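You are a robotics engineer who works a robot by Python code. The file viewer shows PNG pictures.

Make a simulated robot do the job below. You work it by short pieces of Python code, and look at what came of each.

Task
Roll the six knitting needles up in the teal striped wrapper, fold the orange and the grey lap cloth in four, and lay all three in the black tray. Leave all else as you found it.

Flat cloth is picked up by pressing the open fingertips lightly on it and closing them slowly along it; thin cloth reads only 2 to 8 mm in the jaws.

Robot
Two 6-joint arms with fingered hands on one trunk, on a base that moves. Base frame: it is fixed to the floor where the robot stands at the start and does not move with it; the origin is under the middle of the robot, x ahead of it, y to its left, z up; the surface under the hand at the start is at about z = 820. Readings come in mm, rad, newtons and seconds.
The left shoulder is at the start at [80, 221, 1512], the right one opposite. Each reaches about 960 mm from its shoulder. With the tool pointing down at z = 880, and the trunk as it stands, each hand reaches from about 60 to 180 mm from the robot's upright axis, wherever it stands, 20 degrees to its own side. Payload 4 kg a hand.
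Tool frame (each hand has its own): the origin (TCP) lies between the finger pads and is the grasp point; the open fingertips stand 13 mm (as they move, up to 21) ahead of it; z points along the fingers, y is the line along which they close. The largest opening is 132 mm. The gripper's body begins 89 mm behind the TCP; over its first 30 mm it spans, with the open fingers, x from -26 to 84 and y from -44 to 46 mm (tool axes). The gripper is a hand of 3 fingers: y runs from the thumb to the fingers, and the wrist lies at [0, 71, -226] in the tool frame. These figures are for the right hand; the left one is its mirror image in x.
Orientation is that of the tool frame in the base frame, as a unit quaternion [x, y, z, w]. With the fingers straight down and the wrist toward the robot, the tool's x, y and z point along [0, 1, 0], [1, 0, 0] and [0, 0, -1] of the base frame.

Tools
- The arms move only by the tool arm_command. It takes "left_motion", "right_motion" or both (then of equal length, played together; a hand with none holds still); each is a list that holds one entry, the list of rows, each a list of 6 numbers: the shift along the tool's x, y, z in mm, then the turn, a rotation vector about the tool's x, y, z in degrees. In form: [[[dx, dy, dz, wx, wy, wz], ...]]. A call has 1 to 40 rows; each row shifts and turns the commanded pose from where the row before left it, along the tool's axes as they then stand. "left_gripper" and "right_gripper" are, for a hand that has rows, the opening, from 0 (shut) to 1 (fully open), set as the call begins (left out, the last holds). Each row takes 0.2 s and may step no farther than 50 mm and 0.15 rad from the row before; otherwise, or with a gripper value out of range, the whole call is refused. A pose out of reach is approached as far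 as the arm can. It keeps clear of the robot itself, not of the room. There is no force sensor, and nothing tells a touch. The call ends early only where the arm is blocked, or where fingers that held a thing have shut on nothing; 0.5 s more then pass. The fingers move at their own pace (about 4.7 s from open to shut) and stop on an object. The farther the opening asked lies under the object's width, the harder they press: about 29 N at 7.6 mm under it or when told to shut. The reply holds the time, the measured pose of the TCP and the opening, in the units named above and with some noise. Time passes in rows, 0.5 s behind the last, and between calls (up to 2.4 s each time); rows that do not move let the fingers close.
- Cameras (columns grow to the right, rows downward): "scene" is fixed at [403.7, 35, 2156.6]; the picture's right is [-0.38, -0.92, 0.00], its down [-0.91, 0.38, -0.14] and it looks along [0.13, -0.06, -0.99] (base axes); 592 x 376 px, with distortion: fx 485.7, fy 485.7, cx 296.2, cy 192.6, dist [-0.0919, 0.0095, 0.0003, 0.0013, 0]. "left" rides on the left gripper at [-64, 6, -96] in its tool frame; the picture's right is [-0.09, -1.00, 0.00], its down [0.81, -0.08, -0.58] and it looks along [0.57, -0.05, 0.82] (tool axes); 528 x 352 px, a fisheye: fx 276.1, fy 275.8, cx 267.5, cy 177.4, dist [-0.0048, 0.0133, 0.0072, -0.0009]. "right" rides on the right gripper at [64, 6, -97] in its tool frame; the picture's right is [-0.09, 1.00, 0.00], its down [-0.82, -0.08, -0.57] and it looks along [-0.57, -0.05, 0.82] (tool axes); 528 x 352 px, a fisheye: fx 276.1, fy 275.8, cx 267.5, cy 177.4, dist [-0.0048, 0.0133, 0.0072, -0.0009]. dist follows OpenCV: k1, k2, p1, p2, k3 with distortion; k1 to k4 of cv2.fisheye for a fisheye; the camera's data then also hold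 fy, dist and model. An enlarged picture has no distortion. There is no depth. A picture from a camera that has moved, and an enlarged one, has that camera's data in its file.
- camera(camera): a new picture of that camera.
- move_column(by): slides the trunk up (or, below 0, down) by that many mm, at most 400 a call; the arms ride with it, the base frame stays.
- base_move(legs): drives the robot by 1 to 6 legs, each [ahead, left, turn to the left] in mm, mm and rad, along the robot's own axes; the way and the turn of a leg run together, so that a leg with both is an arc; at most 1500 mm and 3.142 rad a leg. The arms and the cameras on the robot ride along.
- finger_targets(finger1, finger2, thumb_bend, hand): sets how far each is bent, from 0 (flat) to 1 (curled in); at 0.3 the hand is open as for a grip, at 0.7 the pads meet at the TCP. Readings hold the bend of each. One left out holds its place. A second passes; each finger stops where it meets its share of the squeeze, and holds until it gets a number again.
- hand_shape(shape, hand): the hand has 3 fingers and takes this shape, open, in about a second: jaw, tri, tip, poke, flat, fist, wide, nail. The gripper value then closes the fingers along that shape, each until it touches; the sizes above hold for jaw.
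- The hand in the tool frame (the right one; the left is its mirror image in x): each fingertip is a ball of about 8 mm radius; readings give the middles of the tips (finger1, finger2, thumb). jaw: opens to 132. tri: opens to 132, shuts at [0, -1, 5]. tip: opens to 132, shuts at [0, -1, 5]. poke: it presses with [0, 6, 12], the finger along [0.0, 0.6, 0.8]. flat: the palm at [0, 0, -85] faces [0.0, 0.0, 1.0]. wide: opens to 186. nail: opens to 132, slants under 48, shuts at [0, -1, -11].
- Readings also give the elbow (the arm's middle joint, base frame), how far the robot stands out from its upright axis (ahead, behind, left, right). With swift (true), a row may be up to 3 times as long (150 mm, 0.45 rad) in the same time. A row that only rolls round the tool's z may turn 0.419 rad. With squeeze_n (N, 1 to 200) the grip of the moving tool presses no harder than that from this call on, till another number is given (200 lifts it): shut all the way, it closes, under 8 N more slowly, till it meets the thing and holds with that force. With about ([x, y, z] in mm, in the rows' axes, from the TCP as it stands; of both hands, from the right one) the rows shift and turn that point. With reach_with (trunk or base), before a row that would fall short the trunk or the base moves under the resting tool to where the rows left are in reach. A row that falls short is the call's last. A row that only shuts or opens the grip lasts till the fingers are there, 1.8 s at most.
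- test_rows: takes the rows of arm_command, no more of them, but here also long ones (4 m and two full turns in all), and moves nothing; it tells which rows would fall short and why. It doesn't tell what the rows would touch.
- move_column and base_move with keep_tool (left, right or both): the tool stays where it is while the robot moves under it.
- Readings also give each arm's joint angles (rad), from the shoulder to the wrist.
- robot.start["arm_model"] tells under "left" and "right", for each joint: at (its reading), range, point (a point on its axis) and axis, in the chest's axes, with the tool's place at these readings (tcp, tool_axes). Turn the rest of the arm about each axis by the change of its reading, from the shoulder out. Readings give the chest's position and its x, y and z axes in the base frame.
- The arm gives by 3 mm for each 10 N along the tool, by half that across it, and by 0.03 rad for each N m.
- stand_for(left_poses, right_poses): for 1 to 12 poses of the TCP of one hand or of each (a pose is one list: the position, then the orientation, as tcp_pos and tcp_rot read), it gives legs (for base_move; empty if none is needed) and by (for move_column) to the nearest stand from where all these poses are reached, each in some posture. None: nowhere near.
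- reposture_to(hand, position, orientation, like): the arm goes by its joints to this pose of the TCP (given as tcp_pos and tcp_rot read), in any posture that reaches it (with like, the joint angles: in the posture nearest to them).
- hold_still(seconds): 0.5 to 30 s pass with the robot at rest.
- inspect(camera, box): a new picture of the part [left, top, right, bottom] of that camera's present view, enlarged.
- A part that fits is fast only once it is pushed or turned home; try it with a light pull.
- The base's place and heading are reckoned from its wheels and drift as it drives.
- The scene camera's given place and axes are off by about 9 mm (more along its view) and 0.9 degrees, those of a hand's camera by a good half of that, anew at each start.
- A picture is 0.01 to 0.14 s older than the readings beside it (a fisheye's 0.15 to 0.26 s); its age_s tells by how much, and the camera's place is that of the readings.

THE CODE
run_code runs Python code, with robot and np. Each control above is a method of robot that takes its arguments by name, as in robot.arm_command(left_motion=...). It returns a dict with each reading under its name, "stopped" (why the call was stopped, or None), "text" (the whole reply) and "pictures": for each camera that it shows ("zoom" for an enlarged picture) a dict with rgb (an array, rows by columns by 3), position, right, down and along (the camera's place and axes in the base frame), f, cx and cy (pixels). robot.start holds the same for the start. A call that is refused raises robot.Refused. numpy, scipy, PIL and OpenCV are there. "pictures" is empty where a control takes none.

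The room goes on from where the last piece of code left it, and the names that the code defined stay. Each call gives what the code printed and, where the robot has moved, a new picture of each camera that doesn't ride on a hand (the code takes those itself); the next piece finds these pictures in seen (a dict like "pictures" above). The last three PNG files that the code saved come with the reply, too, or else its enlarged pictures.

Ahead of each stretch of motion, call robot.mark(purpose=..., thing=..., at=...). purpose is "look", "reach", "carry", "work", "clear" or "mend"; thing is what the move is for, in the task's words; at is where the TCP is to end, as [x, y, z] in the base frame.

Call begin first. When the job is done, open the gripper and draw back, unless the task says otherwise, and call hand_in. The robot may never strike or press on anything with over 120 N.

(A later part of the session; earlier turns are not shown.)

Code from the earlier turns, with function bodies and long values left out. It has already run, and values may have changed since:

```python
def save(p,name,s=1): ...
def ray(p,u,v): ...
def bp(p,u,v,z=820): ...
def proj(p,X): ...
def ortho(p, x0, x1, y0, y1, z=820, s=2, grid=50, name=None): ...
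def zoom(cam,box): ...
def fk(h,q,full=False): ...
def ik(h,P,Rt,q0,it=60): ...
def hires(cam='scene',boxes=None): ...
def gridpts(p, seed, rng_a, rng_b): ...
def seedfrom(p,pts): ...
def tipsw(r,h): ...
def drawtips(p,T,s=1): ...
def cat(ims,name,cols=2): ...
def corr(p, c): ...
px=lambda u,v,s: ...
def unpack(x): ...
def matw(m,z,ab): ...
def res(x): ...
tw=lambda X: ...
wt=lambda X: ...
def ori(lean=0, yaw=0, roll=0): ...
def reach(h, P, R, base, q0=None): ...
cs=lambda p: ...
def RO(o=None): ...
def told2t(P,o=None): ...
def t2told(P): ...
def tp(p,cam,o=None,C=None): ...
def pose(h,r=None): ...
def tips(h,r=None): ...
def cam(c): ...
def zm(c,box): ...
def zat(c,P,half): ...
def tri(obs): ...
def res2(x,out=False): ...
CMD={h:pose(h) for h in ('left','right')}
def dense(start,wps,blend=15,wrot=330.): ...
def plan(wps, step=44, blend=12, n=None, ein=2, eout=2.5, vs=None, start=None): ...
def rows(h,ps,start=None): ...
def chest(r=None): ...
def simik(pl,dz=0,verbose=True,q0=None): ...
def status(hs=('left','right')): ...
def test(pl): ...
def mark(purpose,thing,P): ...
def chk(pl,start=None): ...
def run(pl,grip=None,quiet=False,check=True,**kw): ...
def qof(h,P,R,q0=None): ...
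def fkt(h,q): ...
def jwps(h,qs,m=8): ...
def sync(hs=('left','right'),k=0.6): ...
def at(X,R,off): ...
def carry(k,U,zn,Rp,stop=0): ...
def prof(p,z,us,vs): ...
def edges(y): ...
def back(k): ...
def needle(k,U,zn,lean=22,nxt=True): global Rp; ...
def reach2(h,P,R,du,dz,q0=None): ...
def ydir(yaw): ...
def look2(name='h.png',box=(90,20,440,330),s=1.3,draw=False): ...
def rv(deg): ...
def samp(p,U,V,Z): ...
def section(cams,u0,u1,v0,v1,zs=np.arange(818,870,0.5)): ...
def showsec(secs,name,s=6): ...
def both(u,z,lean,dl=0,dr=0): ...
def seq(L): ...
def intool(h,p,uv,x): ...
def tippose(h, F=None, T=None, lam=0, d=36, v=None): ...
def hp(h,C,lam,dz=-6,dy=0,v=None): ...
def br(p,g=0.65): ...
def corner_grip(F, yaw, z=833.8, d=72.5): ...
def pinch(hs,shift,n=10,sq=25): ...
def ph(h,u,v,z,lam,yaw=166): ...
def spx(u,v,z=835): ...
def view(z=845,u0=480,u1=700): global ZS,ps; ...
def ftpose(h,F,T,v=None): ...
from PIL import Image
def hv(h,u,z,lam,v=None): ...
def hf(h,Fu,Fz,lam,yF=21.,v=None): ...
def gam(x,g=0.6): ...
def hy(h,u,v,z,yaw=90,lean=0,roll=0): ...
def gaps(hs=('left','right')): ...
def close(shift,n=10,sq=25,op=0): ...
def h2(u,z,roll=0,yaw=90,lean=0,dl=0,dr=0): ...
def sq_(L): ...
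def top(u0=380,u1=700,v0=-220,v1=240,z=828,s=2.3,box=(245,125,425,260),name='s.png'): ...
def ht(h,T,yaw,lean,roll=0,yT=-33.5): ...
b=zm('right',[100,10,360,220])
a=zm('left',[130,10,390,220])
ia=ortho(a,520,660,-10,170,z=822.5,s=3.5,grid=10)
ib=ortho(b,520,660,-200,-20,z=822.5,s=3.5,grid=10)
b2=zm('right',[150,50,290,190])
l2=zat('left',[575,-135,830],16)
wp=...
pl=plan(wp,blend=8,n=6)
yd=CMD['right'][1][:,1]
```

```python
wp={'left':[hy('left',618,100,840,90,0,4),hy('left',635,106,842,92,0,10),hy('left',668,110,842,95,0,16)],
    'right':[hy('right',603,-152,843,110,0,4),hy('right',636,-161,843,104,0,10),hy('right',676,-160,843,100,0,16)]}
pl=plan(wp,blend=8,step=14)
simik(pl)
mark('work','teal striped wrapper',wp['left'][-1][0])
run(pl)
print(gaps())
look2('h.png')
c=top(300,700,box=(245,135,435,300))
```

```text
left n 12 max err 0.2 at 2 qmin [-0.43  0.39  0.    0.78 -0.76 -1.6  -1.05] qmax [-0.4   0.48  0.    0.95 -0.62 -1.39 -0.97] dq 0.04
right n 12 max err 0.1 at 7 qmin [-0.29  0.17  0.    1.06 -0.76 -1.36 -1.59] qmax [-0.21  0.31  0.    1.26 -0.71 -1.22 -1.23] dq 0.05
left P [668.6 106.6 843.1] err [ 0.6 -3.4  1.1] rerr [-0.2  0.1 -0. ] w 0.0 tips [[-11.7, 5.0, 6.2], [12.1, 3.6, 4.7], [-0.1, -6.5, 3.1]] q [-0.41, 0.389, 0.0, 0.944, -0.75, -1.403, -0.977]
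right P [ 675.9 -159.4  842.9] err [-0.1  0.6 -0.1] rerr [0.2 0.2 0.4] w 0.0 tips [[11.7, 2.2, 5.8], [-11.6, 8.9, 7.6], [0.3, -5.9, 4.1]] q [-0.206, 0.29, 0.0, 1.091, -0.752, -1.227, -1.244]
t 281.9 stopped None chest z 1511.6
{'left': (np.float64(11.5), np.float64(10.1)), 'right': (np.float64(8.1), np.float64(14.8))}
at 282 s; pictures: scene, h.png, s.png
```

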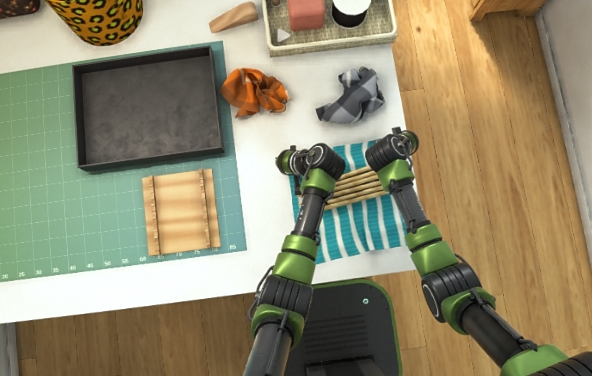

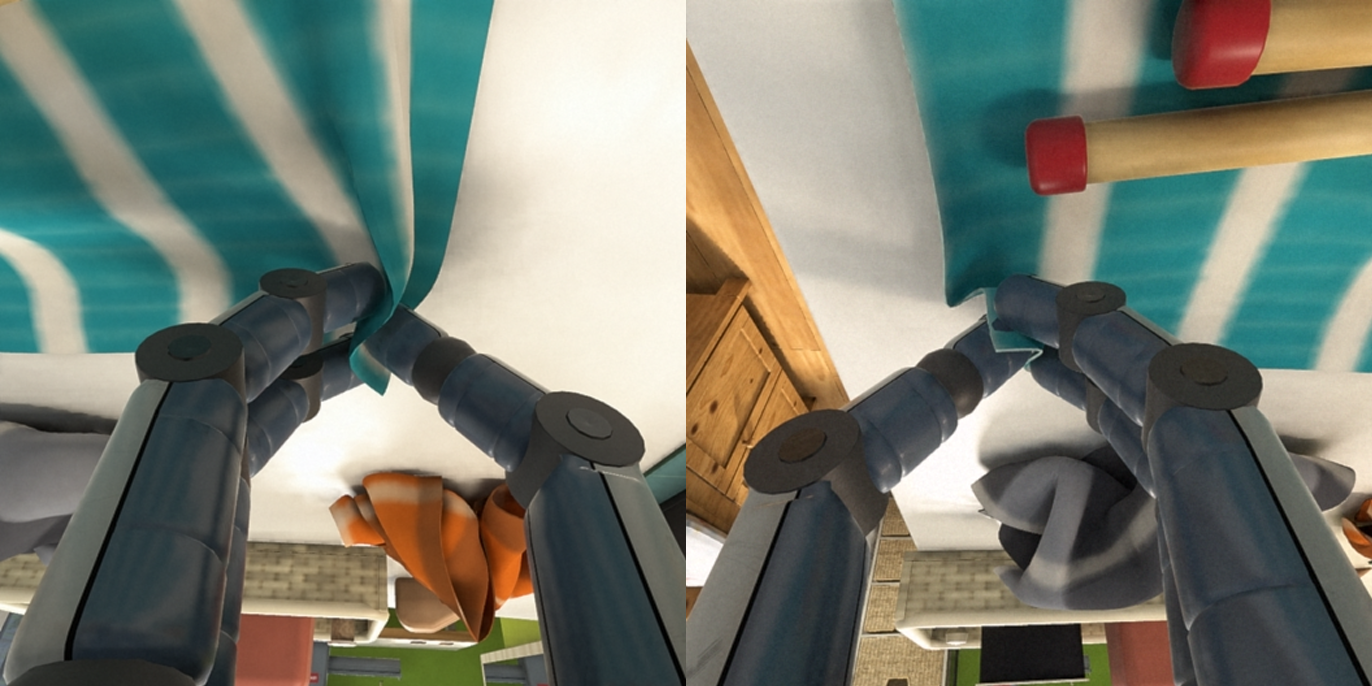

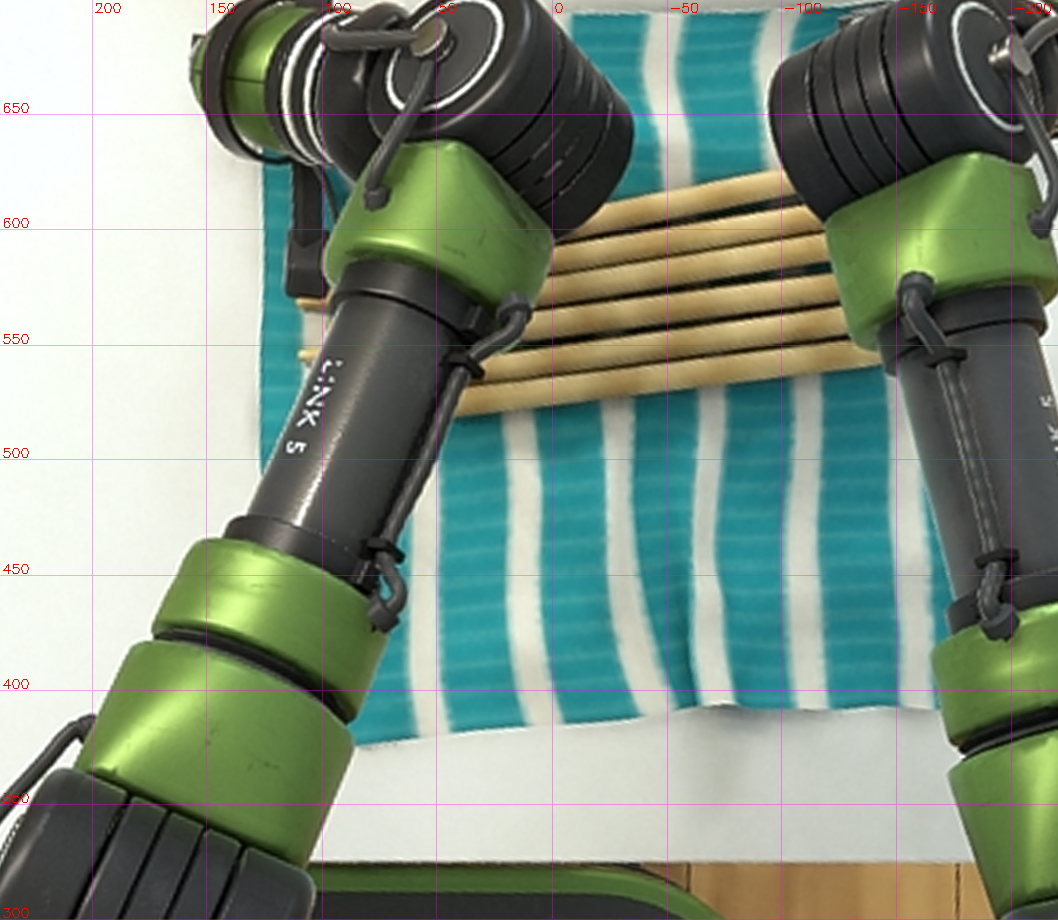

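```python
def E(ul,ur,z,roll=16,vl=104,vr=-155,zl=None):
    return {'left':hy('left',ul,vl,z if zl is None else zl,95,0,roll),'right':hy('right',ur,vr,z,100,0,roll)}
wp=sq_([E(657,663,858,16,zl=856),E(635,635,884,18,zl=878),E(614,608,902,20,zl=892)])
pl=plan(wp,blend=10,step=12)
simik(pl)
mark('work','knitting needles',wp['right'][-1][0])
run(pl)
print(gaps())
look2('h.png')
c=top(300,700,box=(245,135,435,300))
```

```text
left n 10 max err 0.1 at 8 qmin [-0.48  0.17  0.    0.93 -0.77 -1.56 -1.03] qmax [-0.41  0.39  0.    1.38 -0.75 -1.4  -0.98] dq 0.07
right n 10 max err 0.1 at 8 qmin [-0.25  0.04  0.    1.08 -0.76 -1.38 -1.31] qmax [-0.21  0.3   0.    1.57 -0.74 -1.23 -1.23] dq 0.07
left P [614.4 102.1 893.2] err [ 0.4 -1.9  1.2] rerr [ 0. -0.  0.] w 0.0 tips [[-11.7, 5.0, 6.2], [12.0, 3.9, 3.7], [-0.1, -6.5, 3.1]] q [-0.483, 0.164, 0.0, 1.395, -0.768, -1.574, -1.031]
right P [ 608.9 -155.6  902. ] err [ 0.9 -0.6 -0. ] rerr [ 0.1 -0.2 -0.1] w 0.0 tips [[11.7, 2.2, 5.8], [-12.0, 8.3, 6.8], [0.2, -5.1, 2.8]] q [-0.253, 0.031, 0.0, 1.583, -0.737, -1.381, -1.314]
t 284.6 stopped None chest z 1511.6
{'left': (np.float64(11.5), np.float64(10.4)), 'right': (np.float64(7.3), np.float64(13.4))}
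at 285 s; pictures: scene, h.png, s.png
```

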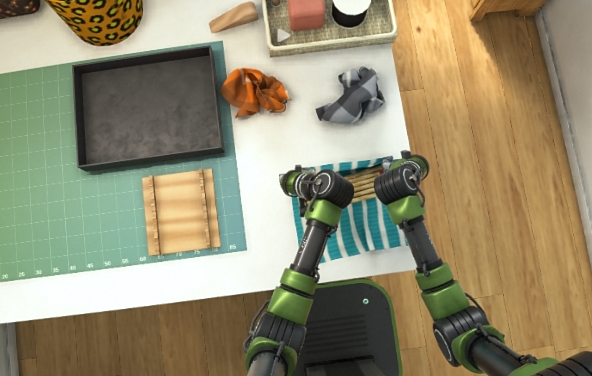

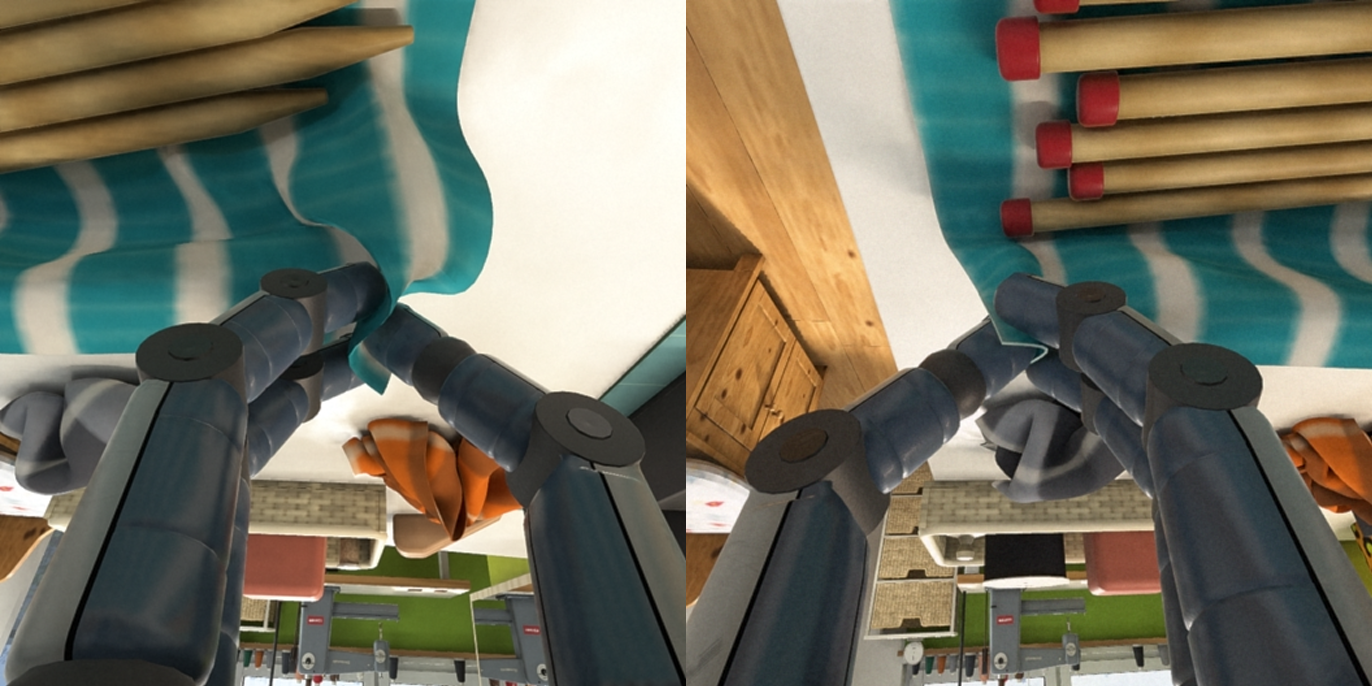

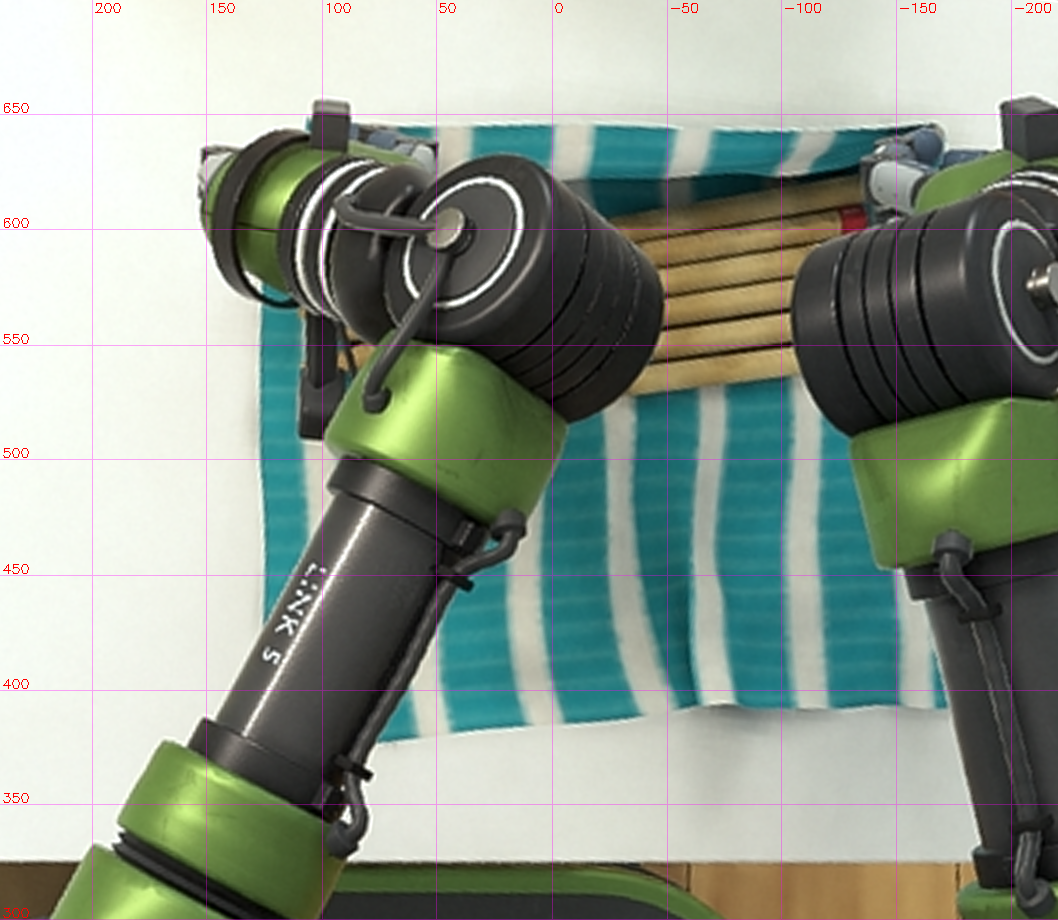

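```python
b=cam('right'); a=cam('left')
ia=ortho(a,490,650,0,150,z=829,s=4,grid=10); ib=ortho(b,490,650,-200,-50,z=829,s=4,grid=10)
cat([np.array(ia),np.array(ib)],'o.png',cols=2)
print(a['position'],b['position'])
```

```text
[520.746  97.098 963.558] [ 517.197 -162.705  967.746]
at 285 s; pictures: o.png
```

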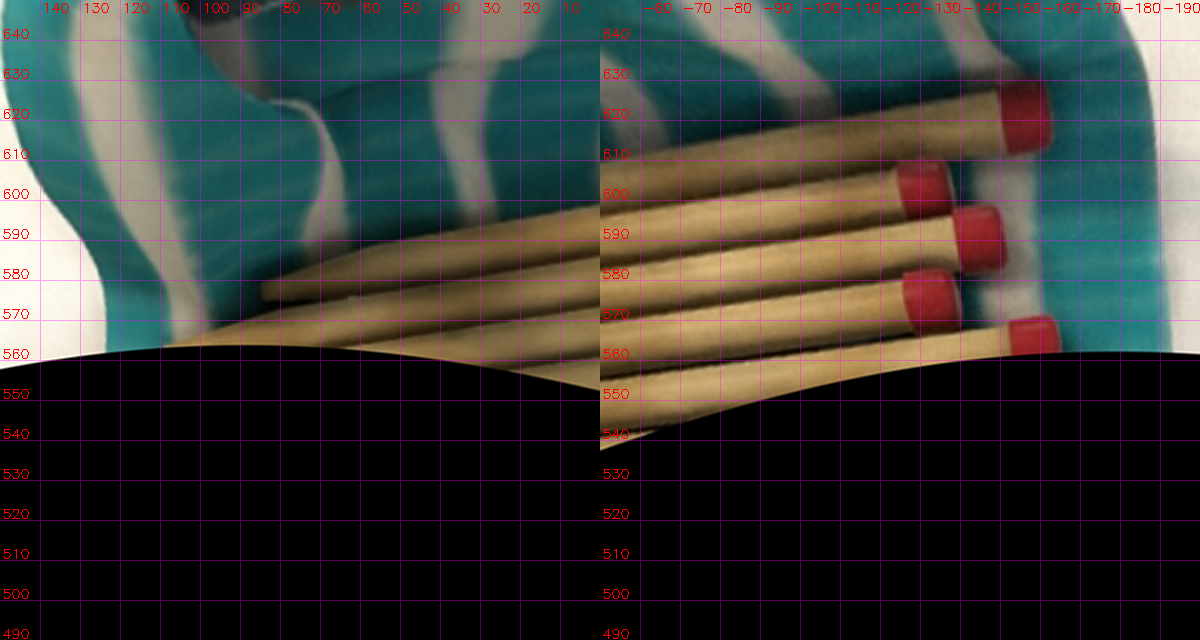

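```python
wp=sq_([E(608,594,914,20,zl=897,vl=102),E(602,578,925,20,zl=902,vl=100)])
pl=plan(wp,blend=10,n=7)
mark('work','knitting needles',wp['right'][-1][0])
run(pl)
print(gaps())
b=cam('right'); a=cam('left')
ia=ortho(a,490,650,0,150,z=829,s=4,grid=10); ib=ortho(b,490,650,-200,-50,z=829,s=4,grid=10)
cat([np.array(ia),np.array(ib)],'o.png',cols=2)
c=top(300,700,box=(245,135,435,300))
```

```text
left P [602.2  98.5 902.5] err [ 0.2 -1.5  0.5] rerr [ 0. -0.  0.] w 0.0 tips [[-11.7, 5.0, 6.2], [12.0, 3.9, 3.7], [-0.1, -6.5, 3.1]] q [-0.504, 0.138, 0.0, 1.456, -0.768, -1.613, -1.042]
right P [ 578.3 -156.   924.1] err [ 0.3 -1.  -0.9] rerr [ 0.2 -0.   0.2] w 0.0 tips [[11.7, 2.2, 5.8], [-11.3, 7.0, 7.2], [0.2, -5.1, 2.8]] q [-0.271, -0.049, 0.0, 1.737, -0.73, -1.445, -1.351]
t 286.7 stopped None chest z 1511.6
{'left': (np.float64(11.5), np.float64(10.4)), 'right': (np.float64(7.3), np.float64(12.1))}
at 287 s; pictures: scene, o.png, s.png
```

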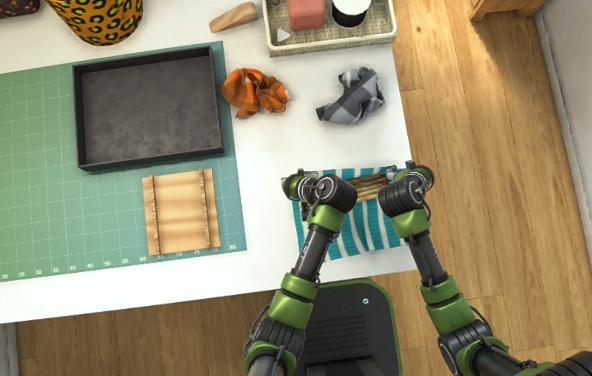

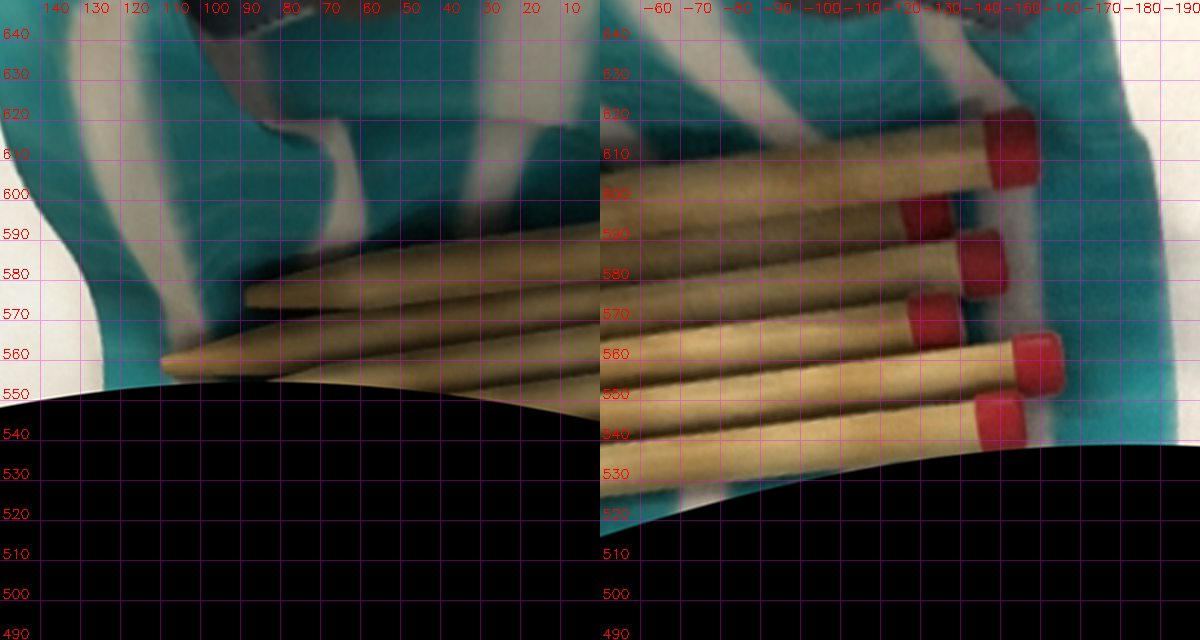

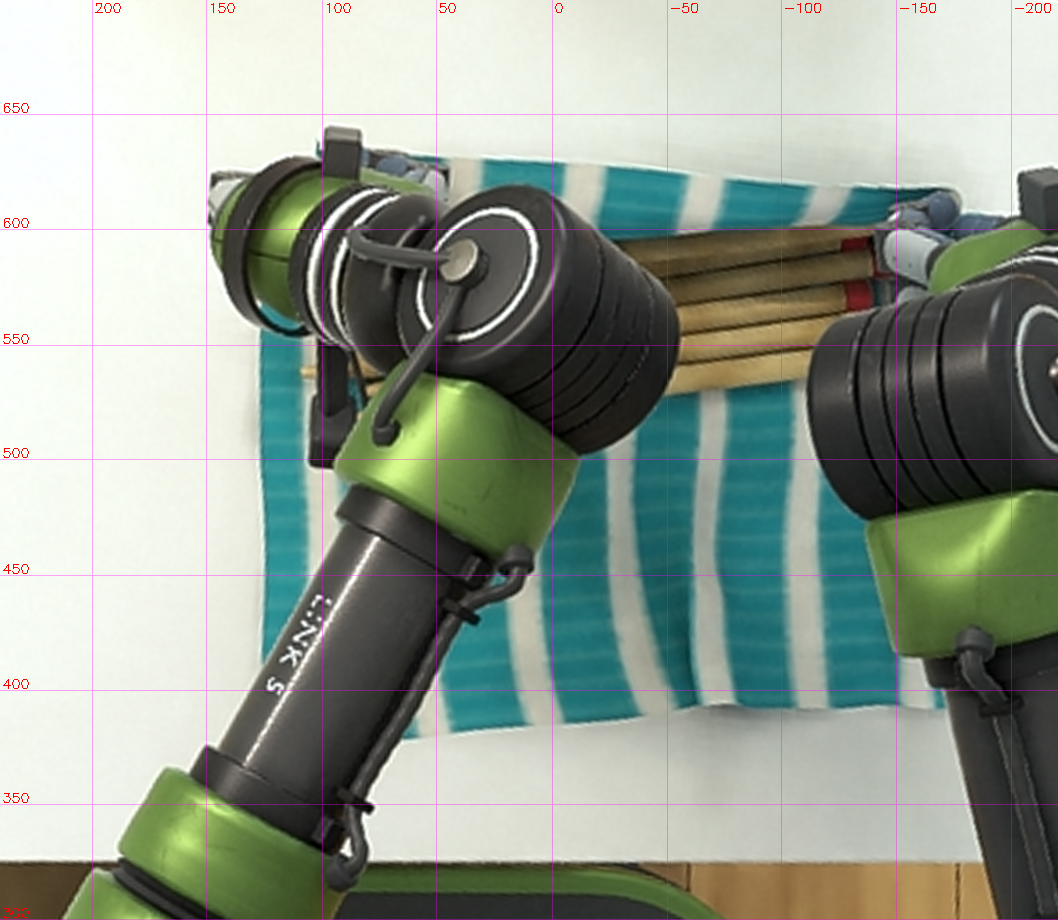

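```python
wp={'left':[hy('left',628,100,885,95,3,19),hy('left',655,102,858,95,8,17),hy('left',670,103,840,95,12,15)],
    'right':[hy('right',630,-154,900,100,0,20),hy('right',675,-155,862,100,0,20),hy('right',698,-154,839,100,0,18)]}
pl=plan(wp,blend=12,step=24)
simik(pl)
mark('work','teal striped wrapper',wp['right'][-1][0])
run(pl)
print(gaps())
look2('h.png')
c=top(300,740,box=(245,125,435,300))
```

```text
left n 9 max err 0.2 at 1 qmin [-0.49  0.15  0.    0.98 -0.76 -1.6  -1.07] qmax [-0.32  0.37  0.    1.43 -0.55 -1.31 -1.04] dq 0.08
right n 9 max err 0.1 at 0 qmin [-0.27 -0.02  0.    0.94 -0.78 -1.44 -1.35] qmax [-0.21  0.37  0.    1.7  -0.73 -1.16 -1.16] dq 0.14
left P [669.9 101.5 842. ] err [-0.1 -1.5  2. ] rerr [-0.1 -0.3  0.1] w 0.0 tips [[-11.7, 5.0, 6.2], [12.0, 3.9, 3.7], [-0.1, -6.5, 3.1]] q [-0.33, 0.353, 0.0, 1.028, -0.553, -1.328, -1.075]
right P [ 697.8 -154.6  841. ] err [-0.2 -0.6  2. ] rerr [-0.  -0.1  0.1] w 0.0 tips [[11.7, 2.2, 5.8], [-11.3, 7.0, 7.2], [0.2, -5.1, 2.8]] q [-0.209, 0.347, 0.0, 0.993, -0.778, -1.175, -1.178]
t 289.7 stopped None chest z 1511.7
{'left': (np.float64(11.5), np.float64(10.4)), 'right': (np.float64(7.3), np.float64(12.1))}
at 290 s; pictures: scene, h.png, s.png
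```

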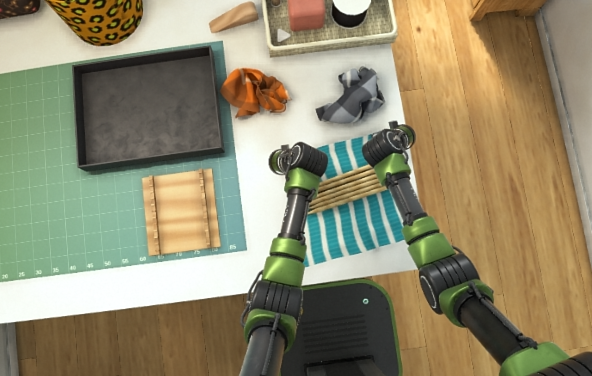

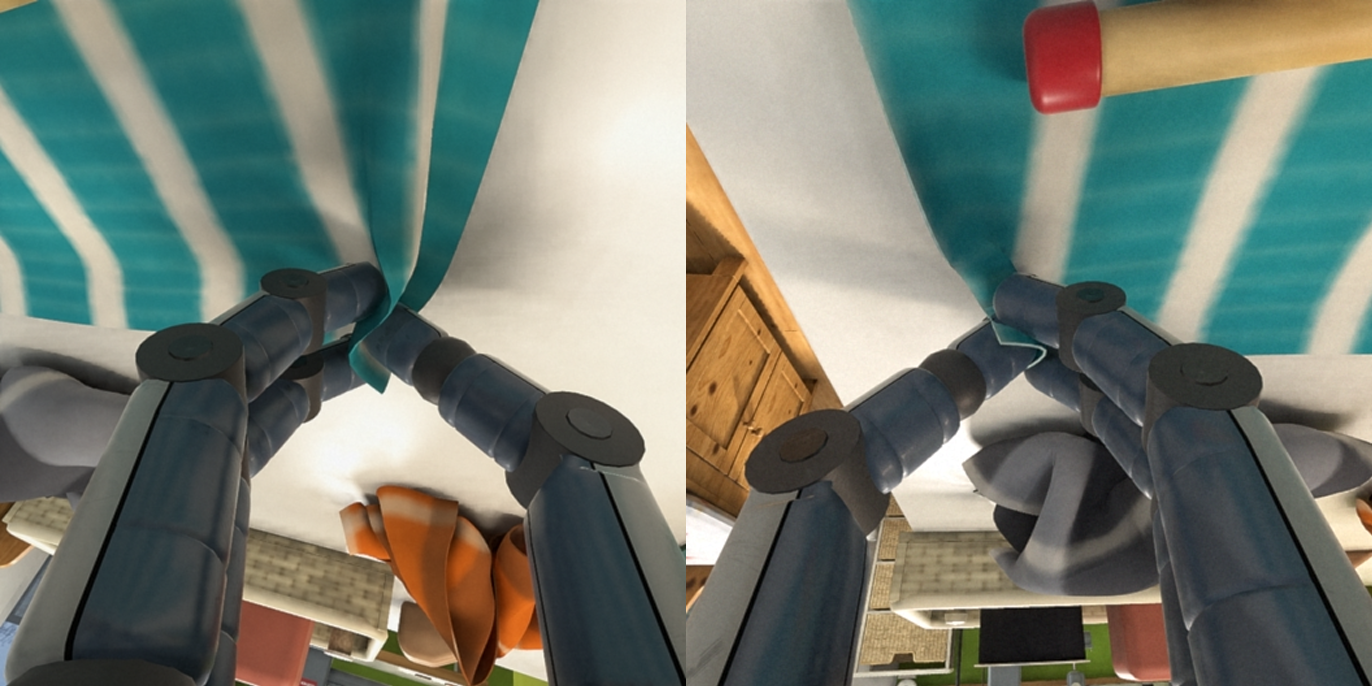

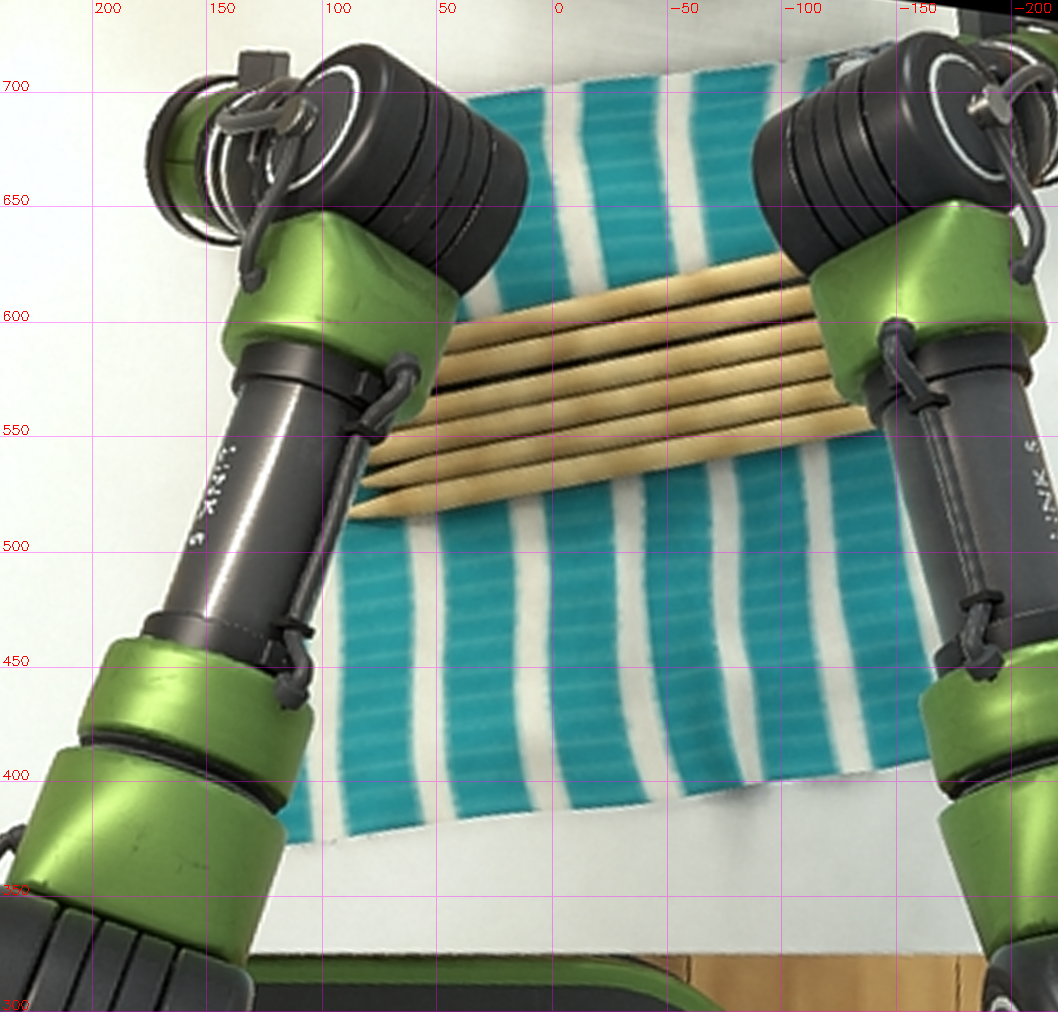

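```python
wp={'right':[hy('right',698,-156,843,100,0,18),hy('right',690,-156,875,104,0,16),hy('right',620,-110,900,145,0,6),hy('right',545,-45,890,182,0,0),hy('right',527,-35,872,190,0,0)]}
pl=plan(wp,blend=14,ein=5,step=40)
simik(pl)
mark('reach','knitting needles',wp['right'][-1][0])
run(pl,{'right':24})
look2('h.png')
b=cam('right')
Image.fromarray(np.array(ortho(b,490,660,-170,90,z=829,s=4,grid=10))).save('o.png')
c=top(300,740,box=(245,125,435,300))
```

```text
right n 18 max err 0.1 at 0 qmin [-0.44 -0.07  0.    0.97 -0.78 -1.22 -2.82] qmax [-0.2   0.36  0.    1.65 -0.21 -0.9  -1.18] dq 0.12
right P [527.3 -36.5 872.3] err [ 0.3 -1.5  0.3] rerr [-0.1  0.2 -0.2] w 26.4 tips [[11.7, 20.4, 4.9], [-11.2, 21.2, 4.8], [0.2, -21.7, 4.3]] q [-0.44, -0.077, 0.0, 1.653, -0.211, -0.908, -2.812]
t 293.8 stopped None chest z 1511.6
at 294 s; pictures: scene, h.png, o.png, s.png
```

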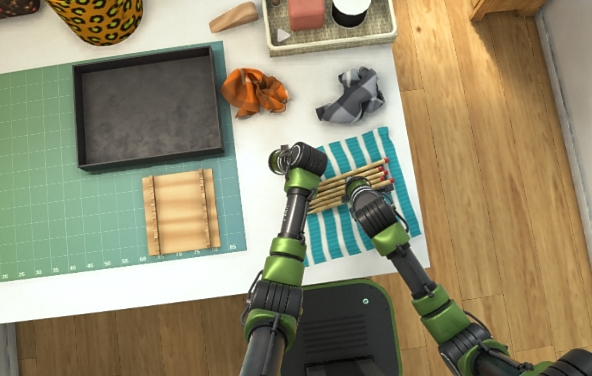

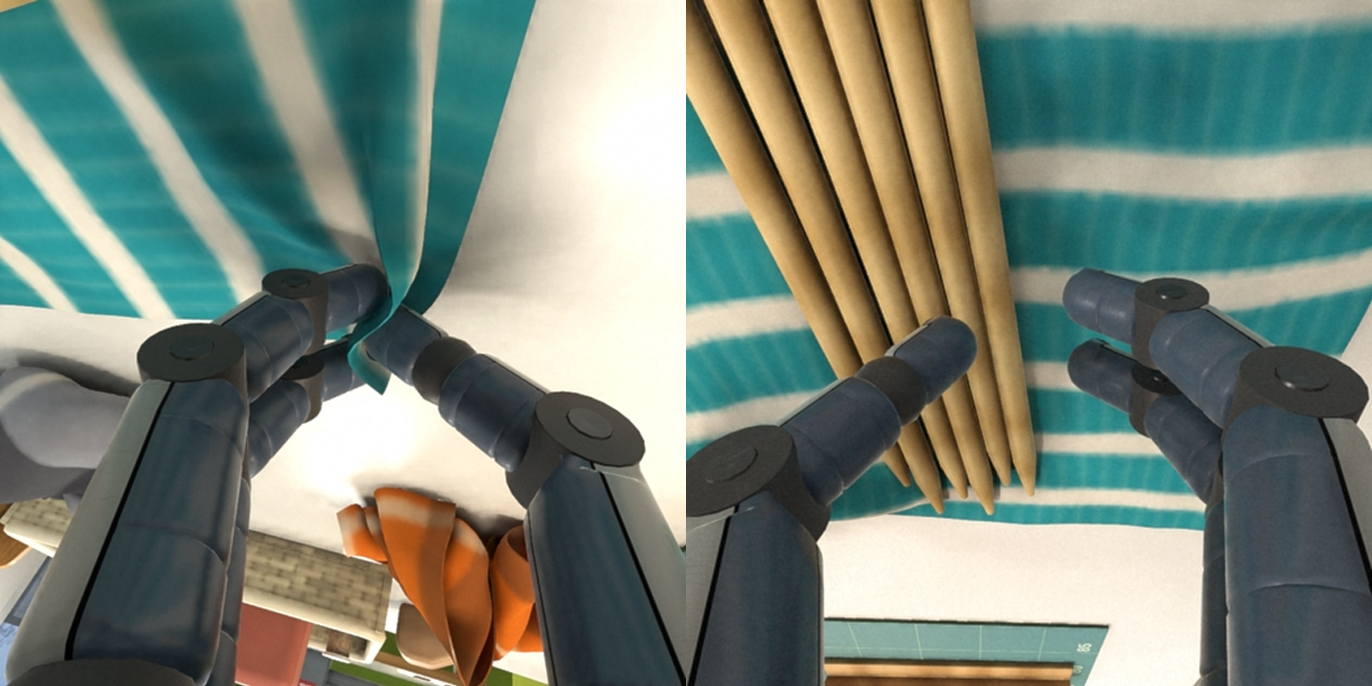

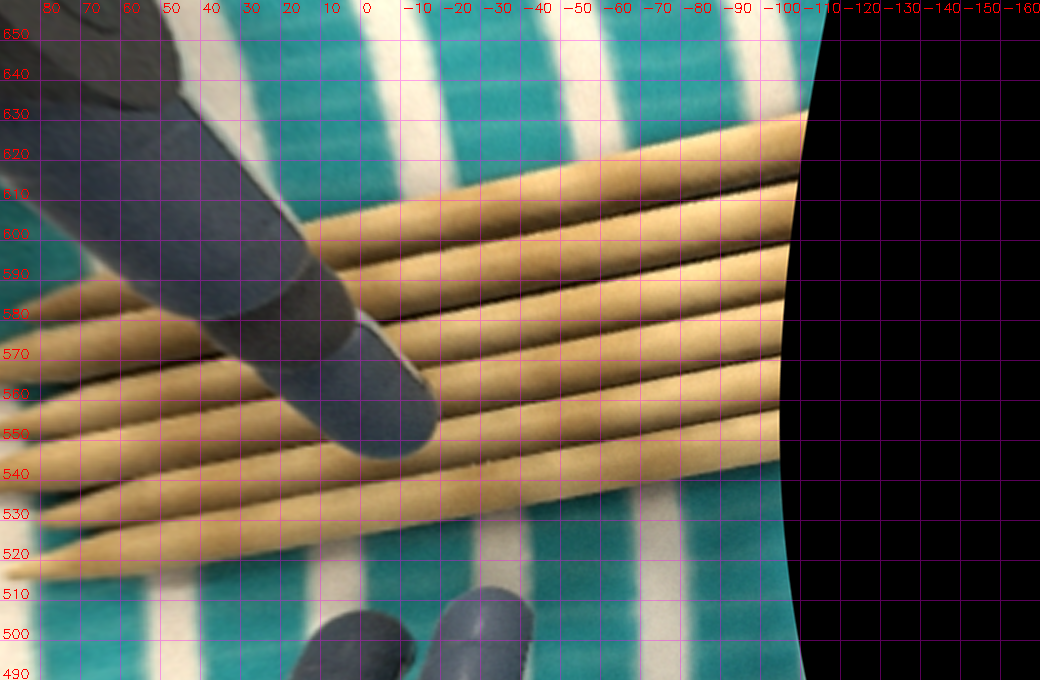

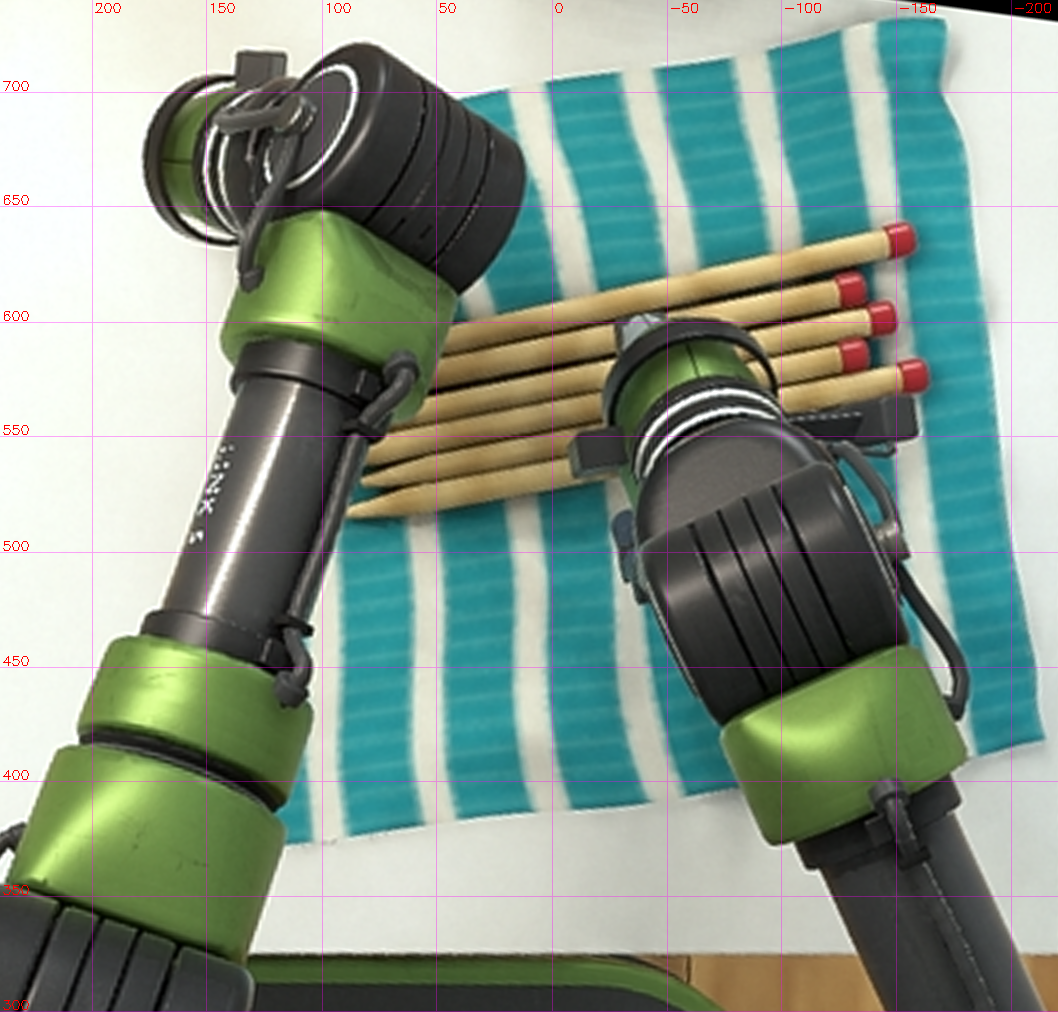

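```python
def pickpath(N2,yaw,yT=-21.7):
    n=ori(0,yaw)[:,1]
    return [ht('right',np.array([N2[0],N2[1],z])+d*n,yaw,0,yT=yT) for d,z in ((6.5,850),(7.5,843),(13,839),(18,835),(19.5,832))]
wp={'right':pickpath((552.5,-37),190)}
pl=plan(wp,blend=1.5,n=9)
mark('reach','knitting needles',wp['right'][-1][0])
run(pl)
pl=plan({'right':[CMD['right']]},n=7)
run(pl,{'right':0},squeeze_n=6)
look2('h.png')
```

```text
right P [511.7 -46.  836.2] err [-0.2 -1.8  0.2] rerr [-0.1  0.3 -0.3] w 23.4 tips [[11.7, 20.4, 4.9], [-11.2, 21.2, 4.8], [-0.4, -21.1, 5.0]] q [-0.433, -0.108, 0.0, 1.58, -0.225, -0.805, -2.789]
t 296.1 stopped None chest z 1511.6
right P [511.7 -46.  837.1] err [-0.2 -1.8  1.1] rerr [-0.   0.2 -0.3] w 6.3 tips [[12.2, 11.9, 4.7], [-12.0, 12.0, 5.0], [0.3, -10.7, 3.9]] q [-0.431, -0.108, 0.0, 1.581, -0.225, -0.806, -2.791]
t 298.7 stopped None chest z 1511.6
at 299 s; pictures: scene, h.png
```

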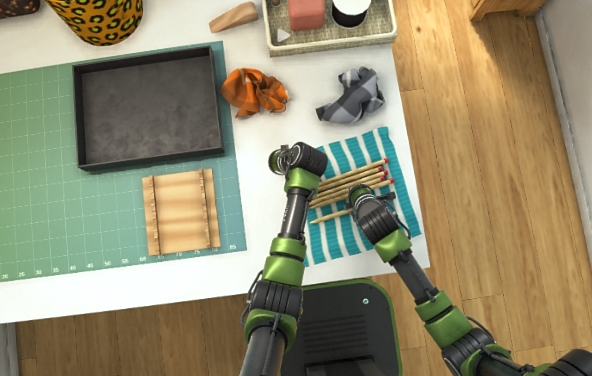

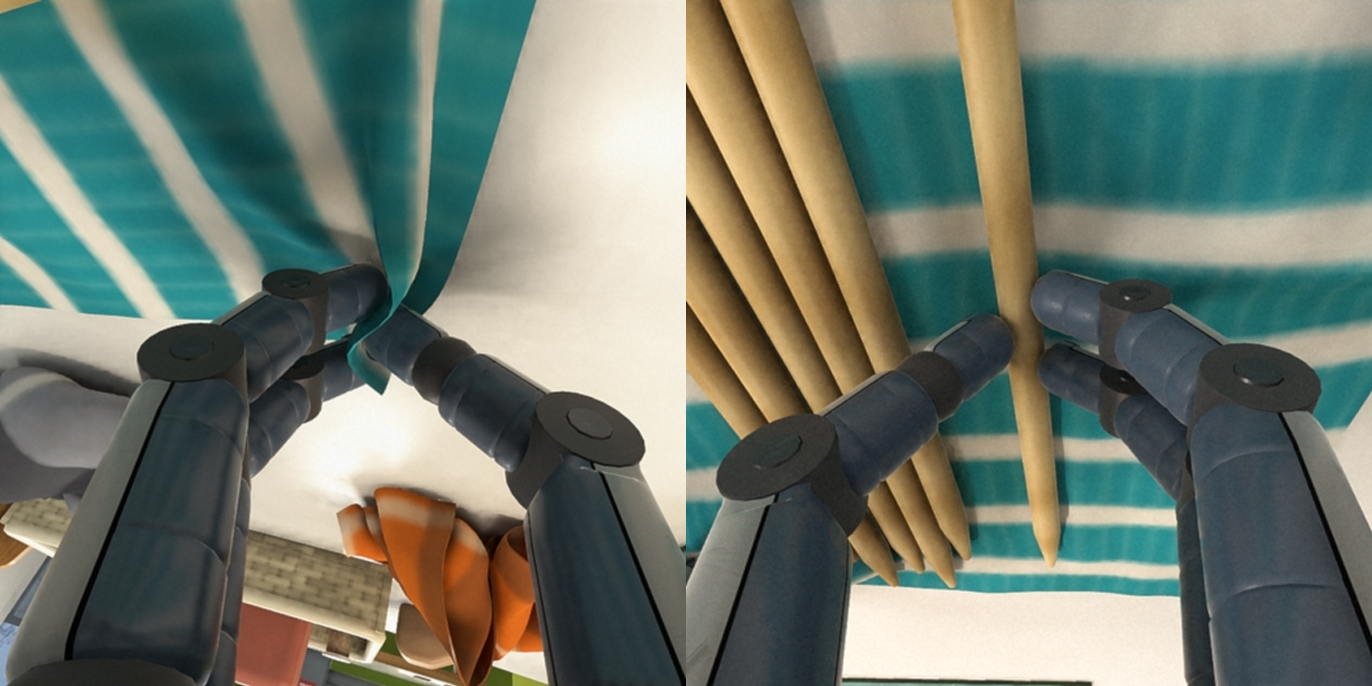

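```python
P0,R0=CMD['right']
pl=plan({'right':[(P0+np.array([0,0,8.]),R0),(P0+np.array([4,2,22.]),R0)]},n=5,blend=2)
mark('carry','knitting needles',[592,-28,849])
run(pl)
look2('h.png')
c=top(450,740,box=(245,125,435,300))
```

```text
STOPPED time_s: 300.2
left_tcp_pos: [674.5, -85.1, 841.2]
left_tcp_rot: [0.972, -0.163, 0.111, 0.125]
left_grip_width: 0.0
left_shape: jaw
left_bend: [0.71, 0.72, 0.71]
left_fingertips: [[-11.7, 5.0, 6.2], [11.9, 2.8, 4.0], [-0.1, -6.5, 3.1]]
left_joint angles: [-0.328, 0.354, 0.0, 1.023, -0.555, -1.328, -1.075]
left_elbow: [340.0, 102.0, 1173.0]
right_tcp_pos: [486.5, -184.2, 858.3]
right_tcp_rot: [-0.669, 0.743, 0.001, -0.001]
right_grip_width: 0.0
right_shape: jaw
right_bend: [0.71, 0.71, 0.7]
right_fingertips: [[12.2, 3.9, 4.8], [-11.8, 5.6, 4.8], [0.1, -4.8, 3.8]]
right_joint angles: [-0.435, -0.106, 0.0, 1.642, -0.215, -0.867, -2.806]
right_elbow: [78.0, -227.0, 1135.0]
right joints allow a turn about the tool's z of: [1.745, 0.0]
trunk travel left (down, up): [-764.0, 76.0]
robot x, y, heading: [67.1, 10.1, -0.282]
stands out: [630.0, 290.0, 310.0, 320.0]
chest position: [68.5, 6.8, 1511.6]
chest axes: [[0.9599, -0.2802, -0.0021], [0.2802, 0.9599, 0.0002], [0.0019, -0.0007, 1.0]]
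stopped in row 5 (right hand): the held thing left the tool; the commanded pose is now the measured one
right P [515.8 -43.5 858.3] err [0. 0. 0.] rerr [0. 0. 0.] w 0.0 tips [[12.2, 3.9, 4.8], [-11.8, 5.6, 4.8], [0.1, -4.8, 3.8]] q [-0.435, -0.106, 0.0, 1.642, -0.215, -0.867, -2.806]
t 300.2 stopped stopped in row 5 (right hand): the held thing left the tool; the commanded pose is now the measured one chest z 1511.6
at 302 s; pictures: scene, h.png, s.png
```

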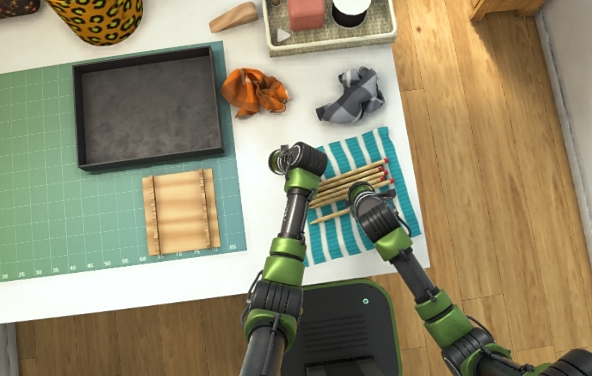

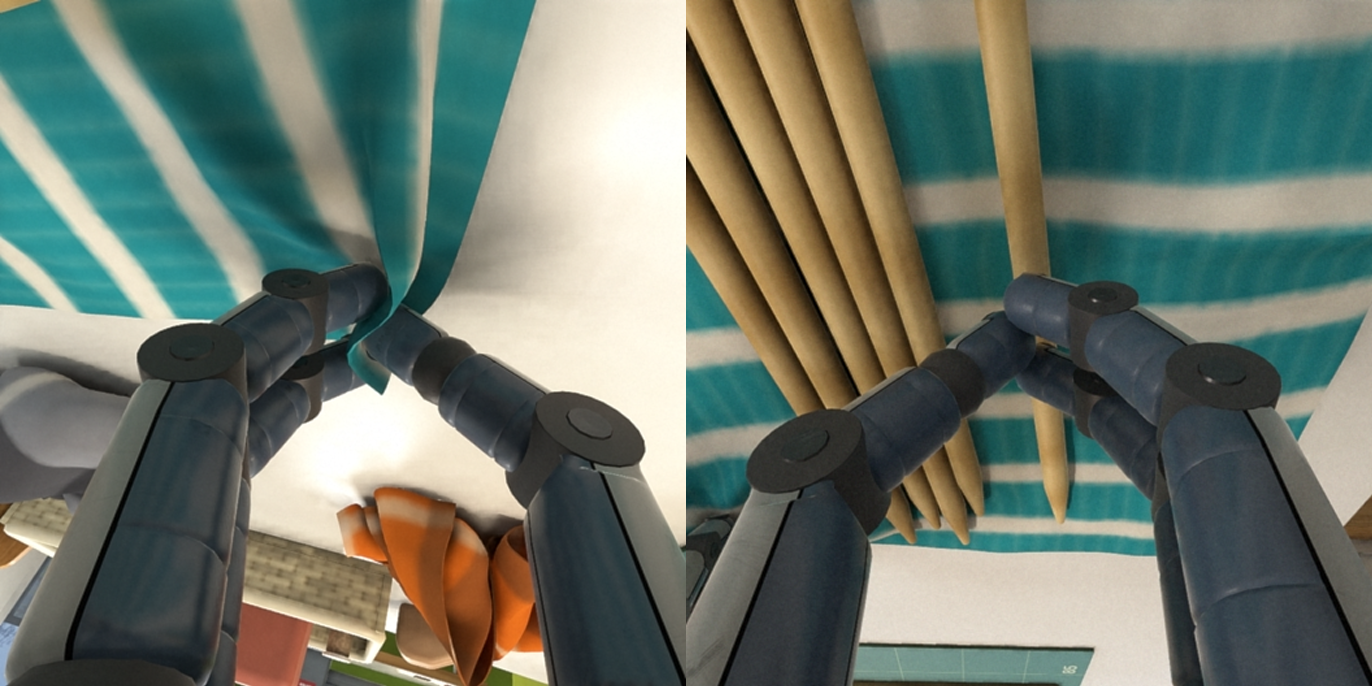

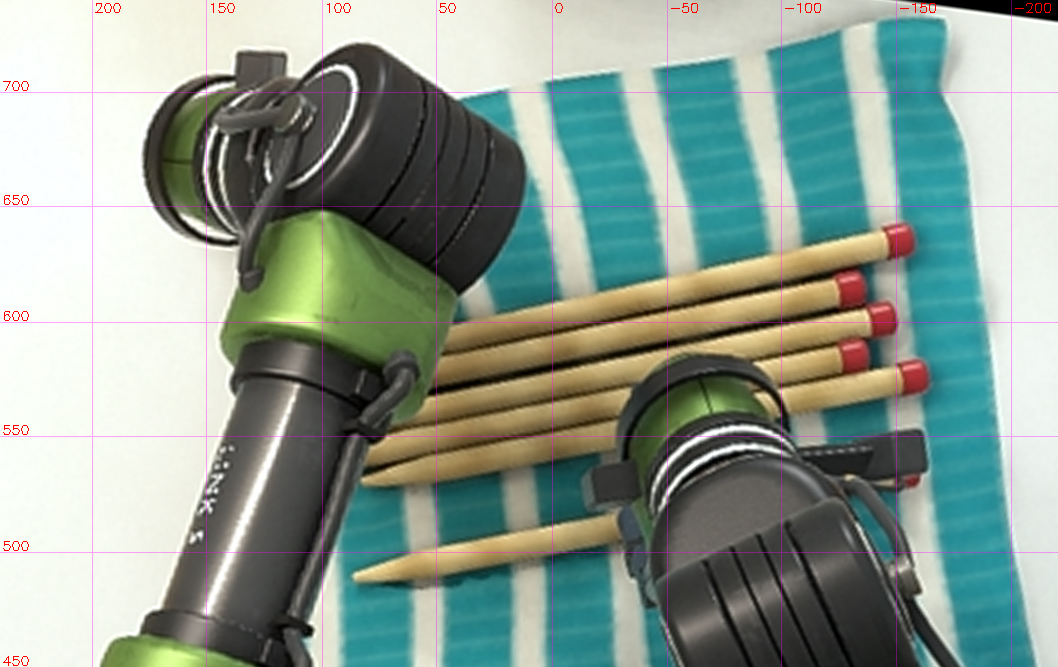

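```python
b=cam('right')
Image.fromarray(np.array(ortho(b,480,600,-120,40,z=828.5,s=6,grid=10))).save('o.png')
```

```text
at 304 s; pictures: o.png
```

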